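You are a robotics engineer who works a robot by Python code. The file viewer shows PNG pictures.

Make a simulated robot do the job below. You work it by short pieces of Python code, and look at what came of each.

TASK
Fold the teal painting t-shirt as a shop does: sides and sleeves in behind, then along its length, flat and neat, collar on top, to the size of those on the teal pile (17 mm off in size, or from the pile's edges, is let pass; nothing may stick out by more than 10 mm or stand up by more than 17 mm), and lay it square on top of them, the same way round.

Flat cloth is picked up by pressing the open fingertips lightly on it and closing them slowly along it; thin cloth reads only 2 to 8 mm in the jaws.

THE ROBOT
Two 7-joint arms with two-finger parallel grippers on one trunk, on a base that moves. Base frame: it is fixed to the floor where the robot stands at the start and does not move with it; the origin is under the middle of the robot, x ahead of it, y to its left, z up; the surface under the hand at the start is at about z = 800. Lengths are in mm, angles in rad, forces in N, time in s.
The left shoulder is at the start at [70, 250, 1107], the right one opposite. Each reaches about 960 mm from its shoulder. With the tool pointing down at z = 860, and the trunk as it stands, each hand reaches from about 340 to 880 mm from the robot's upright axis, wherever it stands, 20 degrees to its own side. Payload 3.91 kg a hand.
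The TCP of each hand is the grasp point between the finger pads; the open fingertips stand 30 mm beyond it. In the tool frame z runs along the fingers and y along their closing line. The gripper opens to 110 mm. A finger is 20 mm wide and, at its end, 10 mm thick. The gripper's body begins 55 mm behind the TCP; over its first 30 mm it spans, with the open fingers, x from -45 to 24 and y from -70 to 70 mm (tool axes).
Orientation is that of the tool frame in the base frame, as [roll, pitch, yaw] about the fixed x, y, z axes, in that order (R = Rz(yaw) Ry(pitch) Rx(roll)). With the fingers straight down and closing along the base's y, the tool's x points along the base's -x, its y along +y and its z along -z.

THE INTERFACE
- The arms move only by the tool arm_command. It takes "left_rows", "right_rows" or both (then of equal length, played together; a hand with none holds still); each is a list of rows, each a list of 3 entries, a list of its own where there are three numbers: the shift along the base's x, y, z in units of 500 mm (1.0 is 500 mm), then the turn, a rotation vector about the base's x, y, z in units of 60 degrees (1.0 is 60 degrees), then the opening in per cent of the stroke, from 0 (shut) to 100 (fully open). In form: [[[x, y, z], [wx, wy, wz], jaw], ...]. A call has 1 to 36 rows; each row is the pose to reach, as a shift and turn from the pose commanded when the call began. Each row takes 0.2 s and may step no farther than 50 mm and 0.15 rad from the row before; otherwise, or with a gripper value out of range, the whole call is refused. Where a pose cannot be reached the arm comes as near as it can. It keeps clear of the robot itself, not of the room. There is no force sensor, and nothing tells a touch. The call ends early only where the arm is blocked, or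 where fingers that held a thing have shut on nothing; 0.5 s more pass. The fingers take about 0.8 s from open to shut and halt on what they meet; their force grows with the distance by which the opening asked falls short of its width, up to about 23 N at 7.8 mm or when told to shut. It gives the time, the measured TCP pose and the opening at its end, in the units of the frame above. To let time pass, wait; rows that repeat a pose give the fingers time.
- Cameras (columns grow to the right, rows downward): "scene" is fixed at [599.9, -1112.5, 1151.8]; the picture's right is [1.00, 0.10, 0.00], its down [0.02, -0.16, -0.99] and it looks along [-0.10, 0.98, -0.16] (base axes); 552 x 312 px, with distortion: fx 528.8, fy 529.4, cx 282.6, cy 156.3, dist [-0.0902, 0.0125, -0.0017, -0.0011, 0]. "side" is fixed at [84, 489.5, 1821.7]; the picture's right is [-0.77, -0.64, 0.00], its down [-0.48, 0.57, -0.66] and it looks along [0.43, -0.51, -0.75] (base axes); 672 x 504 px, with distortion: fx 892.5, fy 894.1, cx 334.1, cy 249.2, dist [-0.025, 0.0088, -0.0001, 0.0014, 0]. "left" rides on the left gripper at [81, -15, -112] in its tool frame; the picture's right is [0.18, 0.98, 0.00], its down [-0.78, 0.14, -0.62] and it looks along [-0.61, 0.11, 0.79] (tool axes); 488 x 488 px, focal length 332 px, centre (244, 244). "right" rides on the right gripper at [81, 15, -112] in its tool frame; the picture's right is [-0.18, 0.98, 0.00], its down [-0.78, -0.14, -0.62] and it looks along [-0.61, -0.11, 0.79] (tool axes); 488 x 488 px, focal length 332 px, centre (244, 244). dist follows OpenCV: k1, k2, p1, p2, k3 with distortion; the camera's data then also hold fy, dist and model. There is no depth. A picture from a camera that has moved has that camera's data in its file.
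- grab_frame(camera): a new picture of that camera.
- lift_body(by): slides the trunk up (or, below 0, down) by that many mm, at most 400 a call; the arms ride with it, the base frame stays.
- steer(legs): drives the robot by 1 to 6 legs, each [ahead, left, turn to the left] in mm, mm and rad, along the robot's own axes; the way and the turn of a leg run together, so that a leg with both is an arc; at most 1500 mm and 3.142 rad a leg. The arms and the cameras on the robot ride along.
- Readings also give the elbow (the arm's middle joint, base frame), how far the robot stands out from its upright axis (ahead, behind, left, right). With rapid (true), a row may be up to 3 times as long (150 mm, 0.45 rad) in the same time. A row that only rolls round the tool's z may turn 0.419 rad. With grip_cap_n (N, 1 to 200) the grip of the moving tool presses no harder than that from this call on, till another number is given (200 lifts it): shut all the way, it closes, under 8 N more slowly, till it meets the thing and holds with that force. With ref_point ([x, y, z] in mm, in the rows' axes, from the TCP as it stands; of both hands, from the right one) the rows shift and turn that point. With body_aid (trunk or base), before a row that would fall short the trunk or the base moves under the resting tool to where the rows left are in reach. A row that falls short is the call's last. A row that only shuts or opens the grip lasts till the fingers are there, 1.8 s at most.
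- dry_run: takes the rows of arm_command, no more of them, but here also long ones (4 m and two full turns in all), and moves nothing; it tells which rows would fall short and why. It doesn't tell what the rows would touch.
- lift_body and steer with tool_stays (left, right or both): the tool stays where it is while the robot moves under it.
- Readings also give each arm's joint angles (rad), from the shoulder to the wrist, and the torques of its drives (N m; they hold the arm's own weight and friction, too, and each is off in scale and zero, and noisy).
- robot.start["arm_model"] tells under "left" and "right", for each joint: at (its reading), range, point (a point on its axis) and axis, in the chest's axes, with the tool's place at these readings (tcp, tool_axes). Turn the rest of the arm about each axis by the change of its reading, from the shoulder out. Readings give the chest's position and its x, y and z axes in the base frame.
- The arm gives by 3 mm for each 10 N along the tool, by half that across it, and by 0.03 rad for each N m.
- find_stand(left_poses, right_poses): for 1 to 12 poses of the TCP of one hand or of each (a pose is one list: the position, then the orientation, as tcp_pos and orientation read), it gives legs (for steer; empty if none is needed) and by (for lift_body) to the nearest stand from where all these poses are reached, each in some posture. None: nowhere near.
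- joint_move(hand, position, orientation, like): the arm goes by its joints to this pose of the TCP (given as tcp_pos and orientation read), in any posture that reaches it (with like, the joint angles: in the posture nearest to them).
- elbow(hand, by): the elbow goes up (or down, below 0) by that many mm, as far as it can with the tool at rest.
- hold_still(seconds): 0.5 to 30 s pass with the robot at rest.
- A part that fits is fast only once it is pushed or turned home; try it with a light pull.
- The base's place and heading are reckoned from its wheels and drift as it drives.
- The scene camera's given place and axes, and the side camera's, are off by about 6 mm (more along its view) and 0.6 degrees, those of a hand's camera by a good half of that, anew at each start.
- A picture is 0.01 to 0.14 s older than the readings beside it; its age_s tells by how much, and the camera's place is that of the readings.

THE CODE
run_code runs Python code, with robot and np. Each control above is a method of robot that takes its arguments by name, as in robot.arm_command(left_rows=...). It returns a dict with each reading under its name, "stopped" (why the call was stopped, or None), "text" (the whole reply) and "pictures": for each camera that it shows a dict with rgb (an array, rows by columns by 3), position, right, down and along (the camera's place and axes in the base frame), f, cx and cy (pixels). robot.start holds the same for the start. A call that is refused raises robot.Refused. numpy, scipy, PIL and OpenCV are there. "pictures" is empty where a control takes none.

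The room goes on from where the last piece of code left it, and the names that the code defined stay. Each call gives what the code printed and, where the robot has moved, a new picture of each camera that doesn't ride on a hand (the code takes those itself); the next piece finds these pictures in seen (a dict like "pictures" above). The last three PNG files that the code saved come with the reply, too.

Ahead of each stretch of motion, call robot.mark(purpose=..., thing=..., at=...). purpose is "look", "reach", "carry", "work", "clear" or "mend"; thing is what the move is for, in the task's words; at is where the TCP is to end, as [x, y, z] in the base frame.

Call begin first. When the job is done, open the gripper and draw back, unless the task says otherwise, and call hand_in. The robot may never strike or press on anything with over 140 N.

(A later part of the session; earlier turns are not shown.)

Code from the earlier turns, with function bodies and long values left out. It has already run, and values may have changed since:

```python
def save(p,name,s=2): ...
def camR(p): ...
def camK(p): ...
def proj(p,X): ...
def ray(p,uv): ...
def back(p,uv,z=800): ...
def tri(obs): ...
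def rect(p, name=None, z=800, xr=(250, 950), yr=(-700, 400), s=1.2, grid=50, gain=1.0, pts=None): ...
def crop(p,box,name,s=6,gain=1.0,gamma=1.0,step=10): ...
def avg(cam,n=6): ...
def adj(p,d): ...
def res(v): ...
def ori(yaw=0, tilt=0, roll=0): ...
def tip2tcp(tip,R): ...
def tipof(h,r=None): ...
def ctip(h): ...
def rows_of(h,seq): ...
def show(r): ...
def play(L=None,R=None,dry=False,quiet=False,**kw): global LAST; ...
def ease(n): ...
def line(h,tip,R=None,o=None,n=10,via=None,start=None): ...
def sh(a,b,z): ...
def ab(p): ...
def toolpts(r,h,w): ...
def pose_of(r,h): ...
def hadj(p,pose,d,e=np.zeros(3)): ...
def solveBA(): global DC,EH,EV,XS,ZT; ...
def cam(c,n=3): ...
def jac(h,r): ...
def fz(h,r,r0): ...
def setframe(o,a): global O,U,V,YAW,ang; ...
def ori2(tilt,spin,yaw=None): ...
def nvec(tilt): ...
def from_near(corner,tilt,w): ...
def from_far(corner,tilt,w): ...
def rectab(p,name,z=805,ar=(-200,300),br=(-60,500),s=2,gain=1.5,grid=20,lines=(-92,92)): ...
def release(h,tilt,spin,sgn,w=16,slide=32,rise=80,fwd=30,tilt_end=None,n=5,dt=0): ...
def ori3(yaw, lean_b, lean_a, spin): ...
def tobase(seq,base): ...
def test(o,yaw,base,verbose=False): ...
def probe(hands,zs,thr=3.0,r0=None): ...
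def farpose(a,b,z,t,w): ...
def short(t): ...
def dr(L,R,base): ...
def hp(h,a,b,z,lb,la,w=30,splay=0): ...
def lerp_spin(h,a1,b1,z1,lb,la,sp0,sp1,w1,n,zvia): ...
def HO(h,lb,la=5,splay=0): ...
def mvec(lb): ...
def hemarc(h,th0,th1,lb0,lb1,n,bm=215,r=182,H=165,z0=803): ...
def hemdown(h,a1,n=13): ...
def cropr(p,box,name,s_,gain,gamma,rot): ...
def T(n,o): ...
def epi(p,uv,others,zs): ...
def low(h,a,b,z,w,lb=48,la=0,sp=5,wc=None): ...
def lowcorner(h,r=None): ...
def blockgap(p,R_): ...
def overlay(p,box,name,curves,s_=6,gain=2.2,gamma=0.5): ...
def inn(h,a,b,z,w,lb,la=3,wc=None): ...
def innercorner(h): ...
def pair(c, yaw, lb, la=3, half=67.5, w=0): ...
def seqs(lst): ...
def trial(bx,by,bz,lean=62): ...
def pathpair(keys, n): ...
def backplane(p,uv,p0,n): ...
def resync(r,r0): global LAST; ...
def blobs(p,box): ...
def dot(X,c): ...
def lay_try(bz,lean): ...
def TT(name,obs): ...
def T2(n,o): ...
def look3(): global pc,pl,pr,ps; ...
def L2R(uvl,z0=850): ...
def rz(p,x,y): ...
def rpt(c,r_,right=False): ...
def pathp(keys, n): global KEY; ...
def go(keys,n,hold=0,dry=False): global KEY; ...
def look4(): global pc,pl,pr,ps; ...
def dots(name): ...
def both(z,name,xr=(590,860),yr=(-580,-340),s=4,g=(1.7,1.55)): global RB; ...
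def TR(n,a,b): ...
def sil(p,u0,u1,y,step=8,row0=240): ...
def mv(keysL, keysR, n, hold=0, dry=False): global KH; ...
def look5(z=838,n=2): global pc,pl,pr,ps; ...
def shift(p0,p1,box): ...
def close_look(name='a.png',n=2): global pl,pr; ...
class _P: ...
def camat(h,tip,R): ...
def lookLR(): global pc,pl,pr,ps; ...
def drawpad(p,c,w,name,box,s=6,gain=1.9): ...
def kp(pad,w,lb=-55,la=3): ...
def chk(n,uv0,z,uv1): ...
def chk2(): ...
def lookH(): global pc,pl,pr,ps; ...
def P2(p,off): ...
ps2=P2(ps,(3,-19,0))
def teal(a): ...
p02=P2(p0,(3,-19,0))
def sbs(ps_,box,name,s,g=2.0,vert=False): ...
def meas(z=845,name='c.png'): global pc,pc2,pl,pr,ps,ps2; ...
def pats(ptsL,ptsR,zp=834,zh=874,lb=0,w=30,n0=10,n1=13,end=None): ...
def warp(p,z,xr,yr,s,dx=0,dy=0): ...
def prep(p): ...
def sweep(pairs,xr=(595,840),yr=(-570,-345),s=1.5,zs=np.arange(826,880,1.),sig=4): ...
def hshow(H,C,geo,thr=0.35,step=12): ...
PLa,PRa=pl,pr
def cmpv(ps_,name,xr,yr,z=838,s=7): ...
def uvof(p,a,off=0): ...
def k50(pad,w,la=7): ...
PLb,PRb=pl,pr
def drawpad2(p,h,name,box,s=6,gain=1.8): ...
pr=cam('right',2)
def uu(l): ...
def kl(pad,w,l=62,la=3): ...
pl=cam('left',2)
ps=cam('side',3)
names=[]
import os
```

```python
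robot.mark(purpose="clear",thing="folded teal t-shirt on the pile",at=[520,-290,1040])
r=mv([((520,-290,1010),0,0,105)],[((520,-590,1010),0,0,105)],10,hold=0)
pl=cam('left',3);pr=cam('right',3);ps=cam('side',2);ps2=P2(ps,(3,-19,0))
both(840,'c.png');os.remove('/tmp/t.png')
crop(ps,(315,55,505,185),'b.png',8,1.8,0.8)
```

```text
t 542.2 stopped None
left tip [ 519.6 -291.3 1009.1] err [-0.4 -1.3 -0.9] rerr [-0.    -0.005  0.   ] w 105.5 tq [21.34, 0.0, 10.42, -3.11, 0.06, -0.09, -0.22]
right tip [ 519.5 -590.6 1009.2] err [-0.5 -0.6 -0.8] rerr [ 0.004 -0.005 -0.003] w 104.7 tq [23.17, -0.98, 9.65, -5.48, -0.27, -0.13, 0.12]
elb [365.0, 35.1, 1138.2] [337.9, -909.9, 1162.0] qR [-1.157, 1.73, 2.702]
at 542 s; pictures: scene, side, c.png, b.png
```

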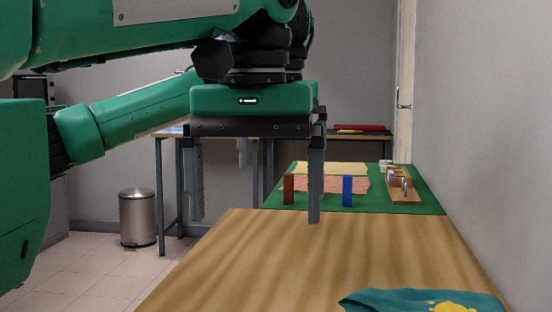

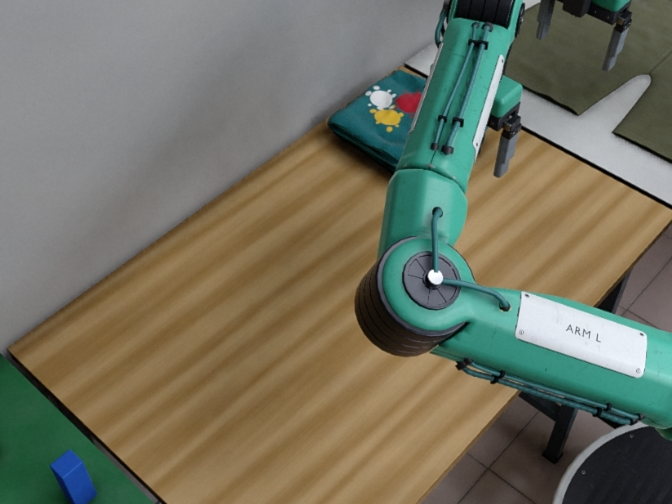

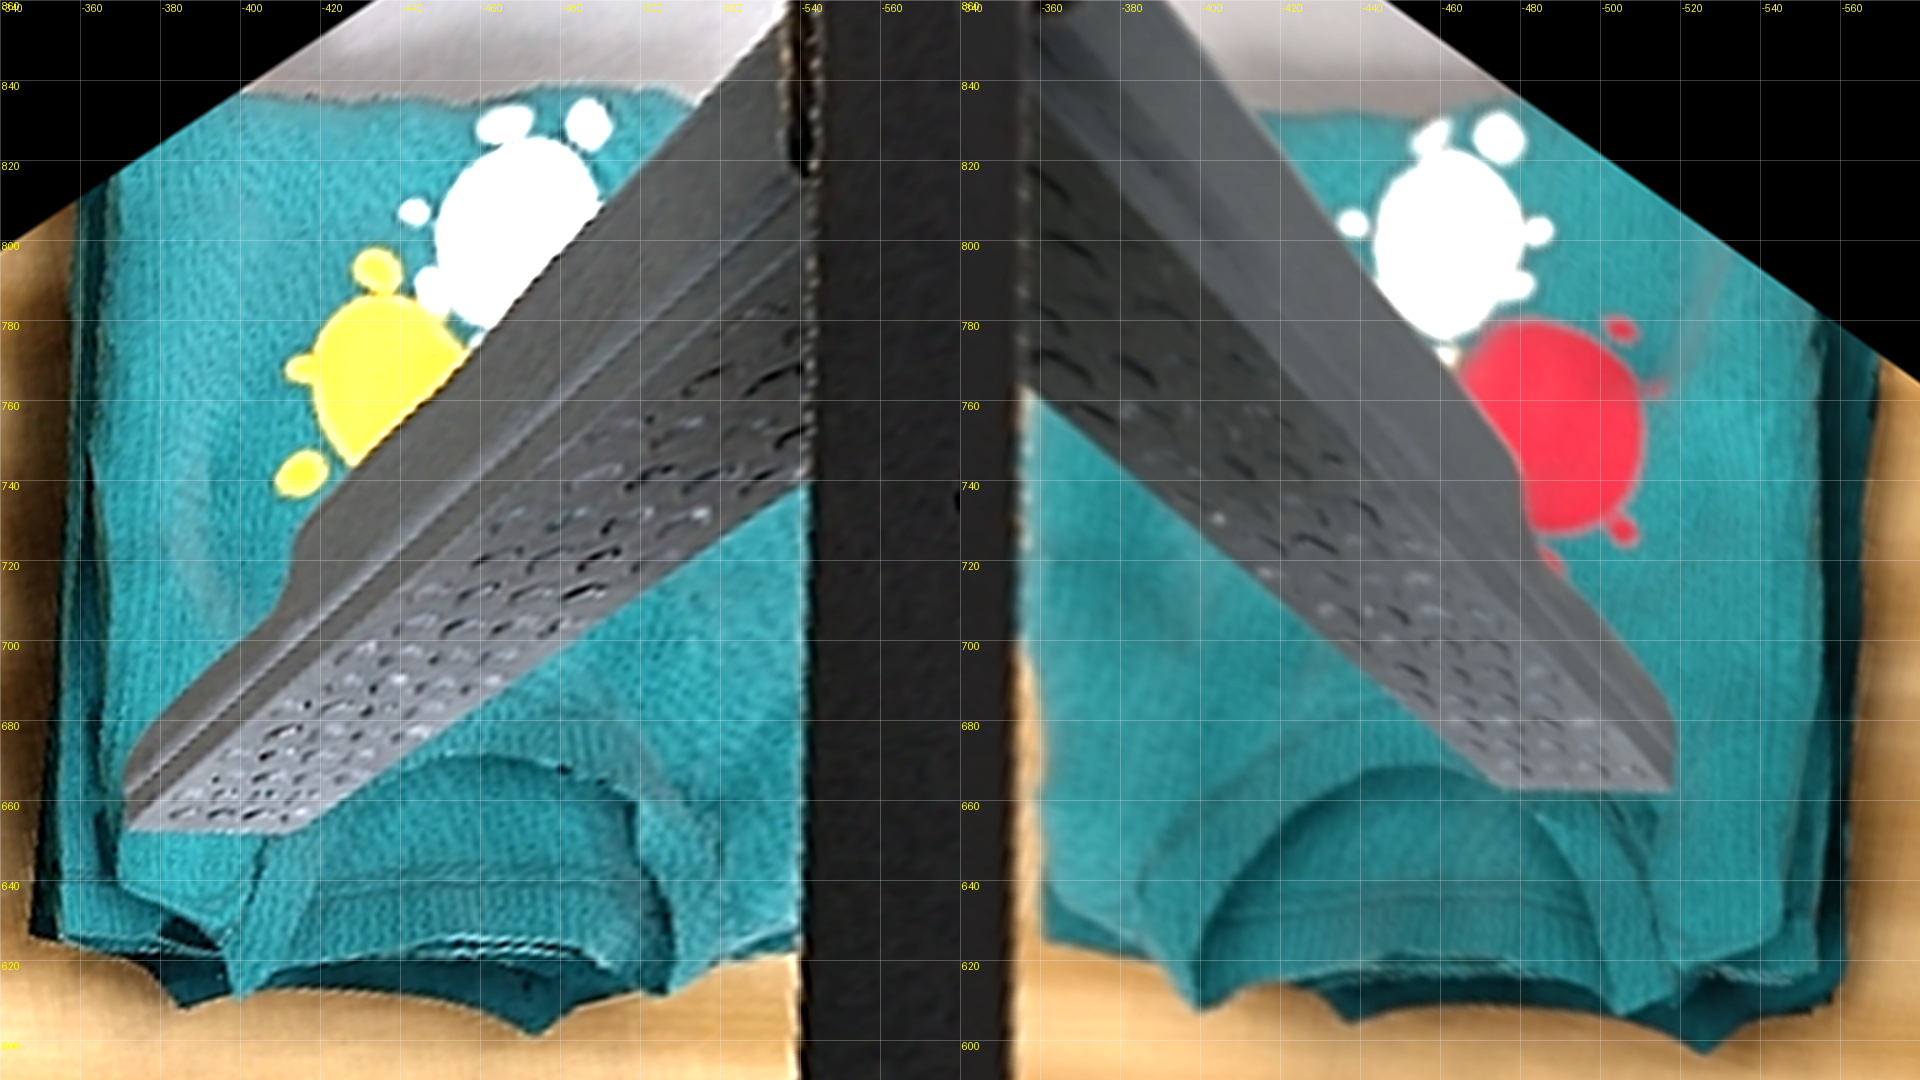

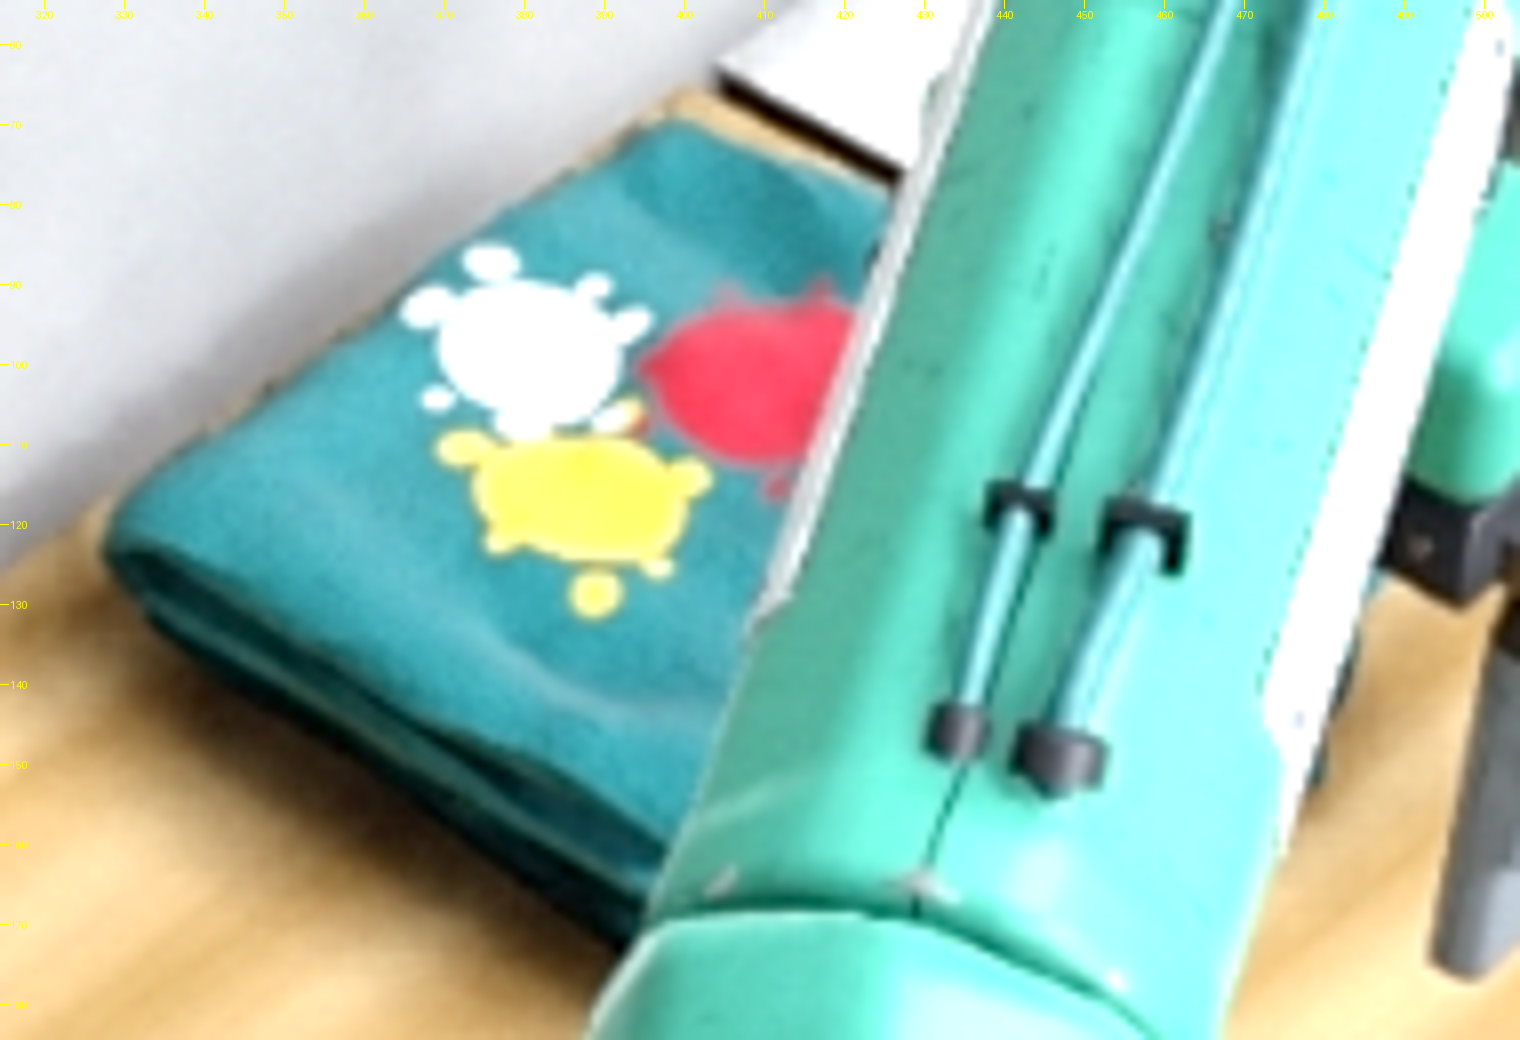

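Request:
hand_in()

```text
Handed in.
```

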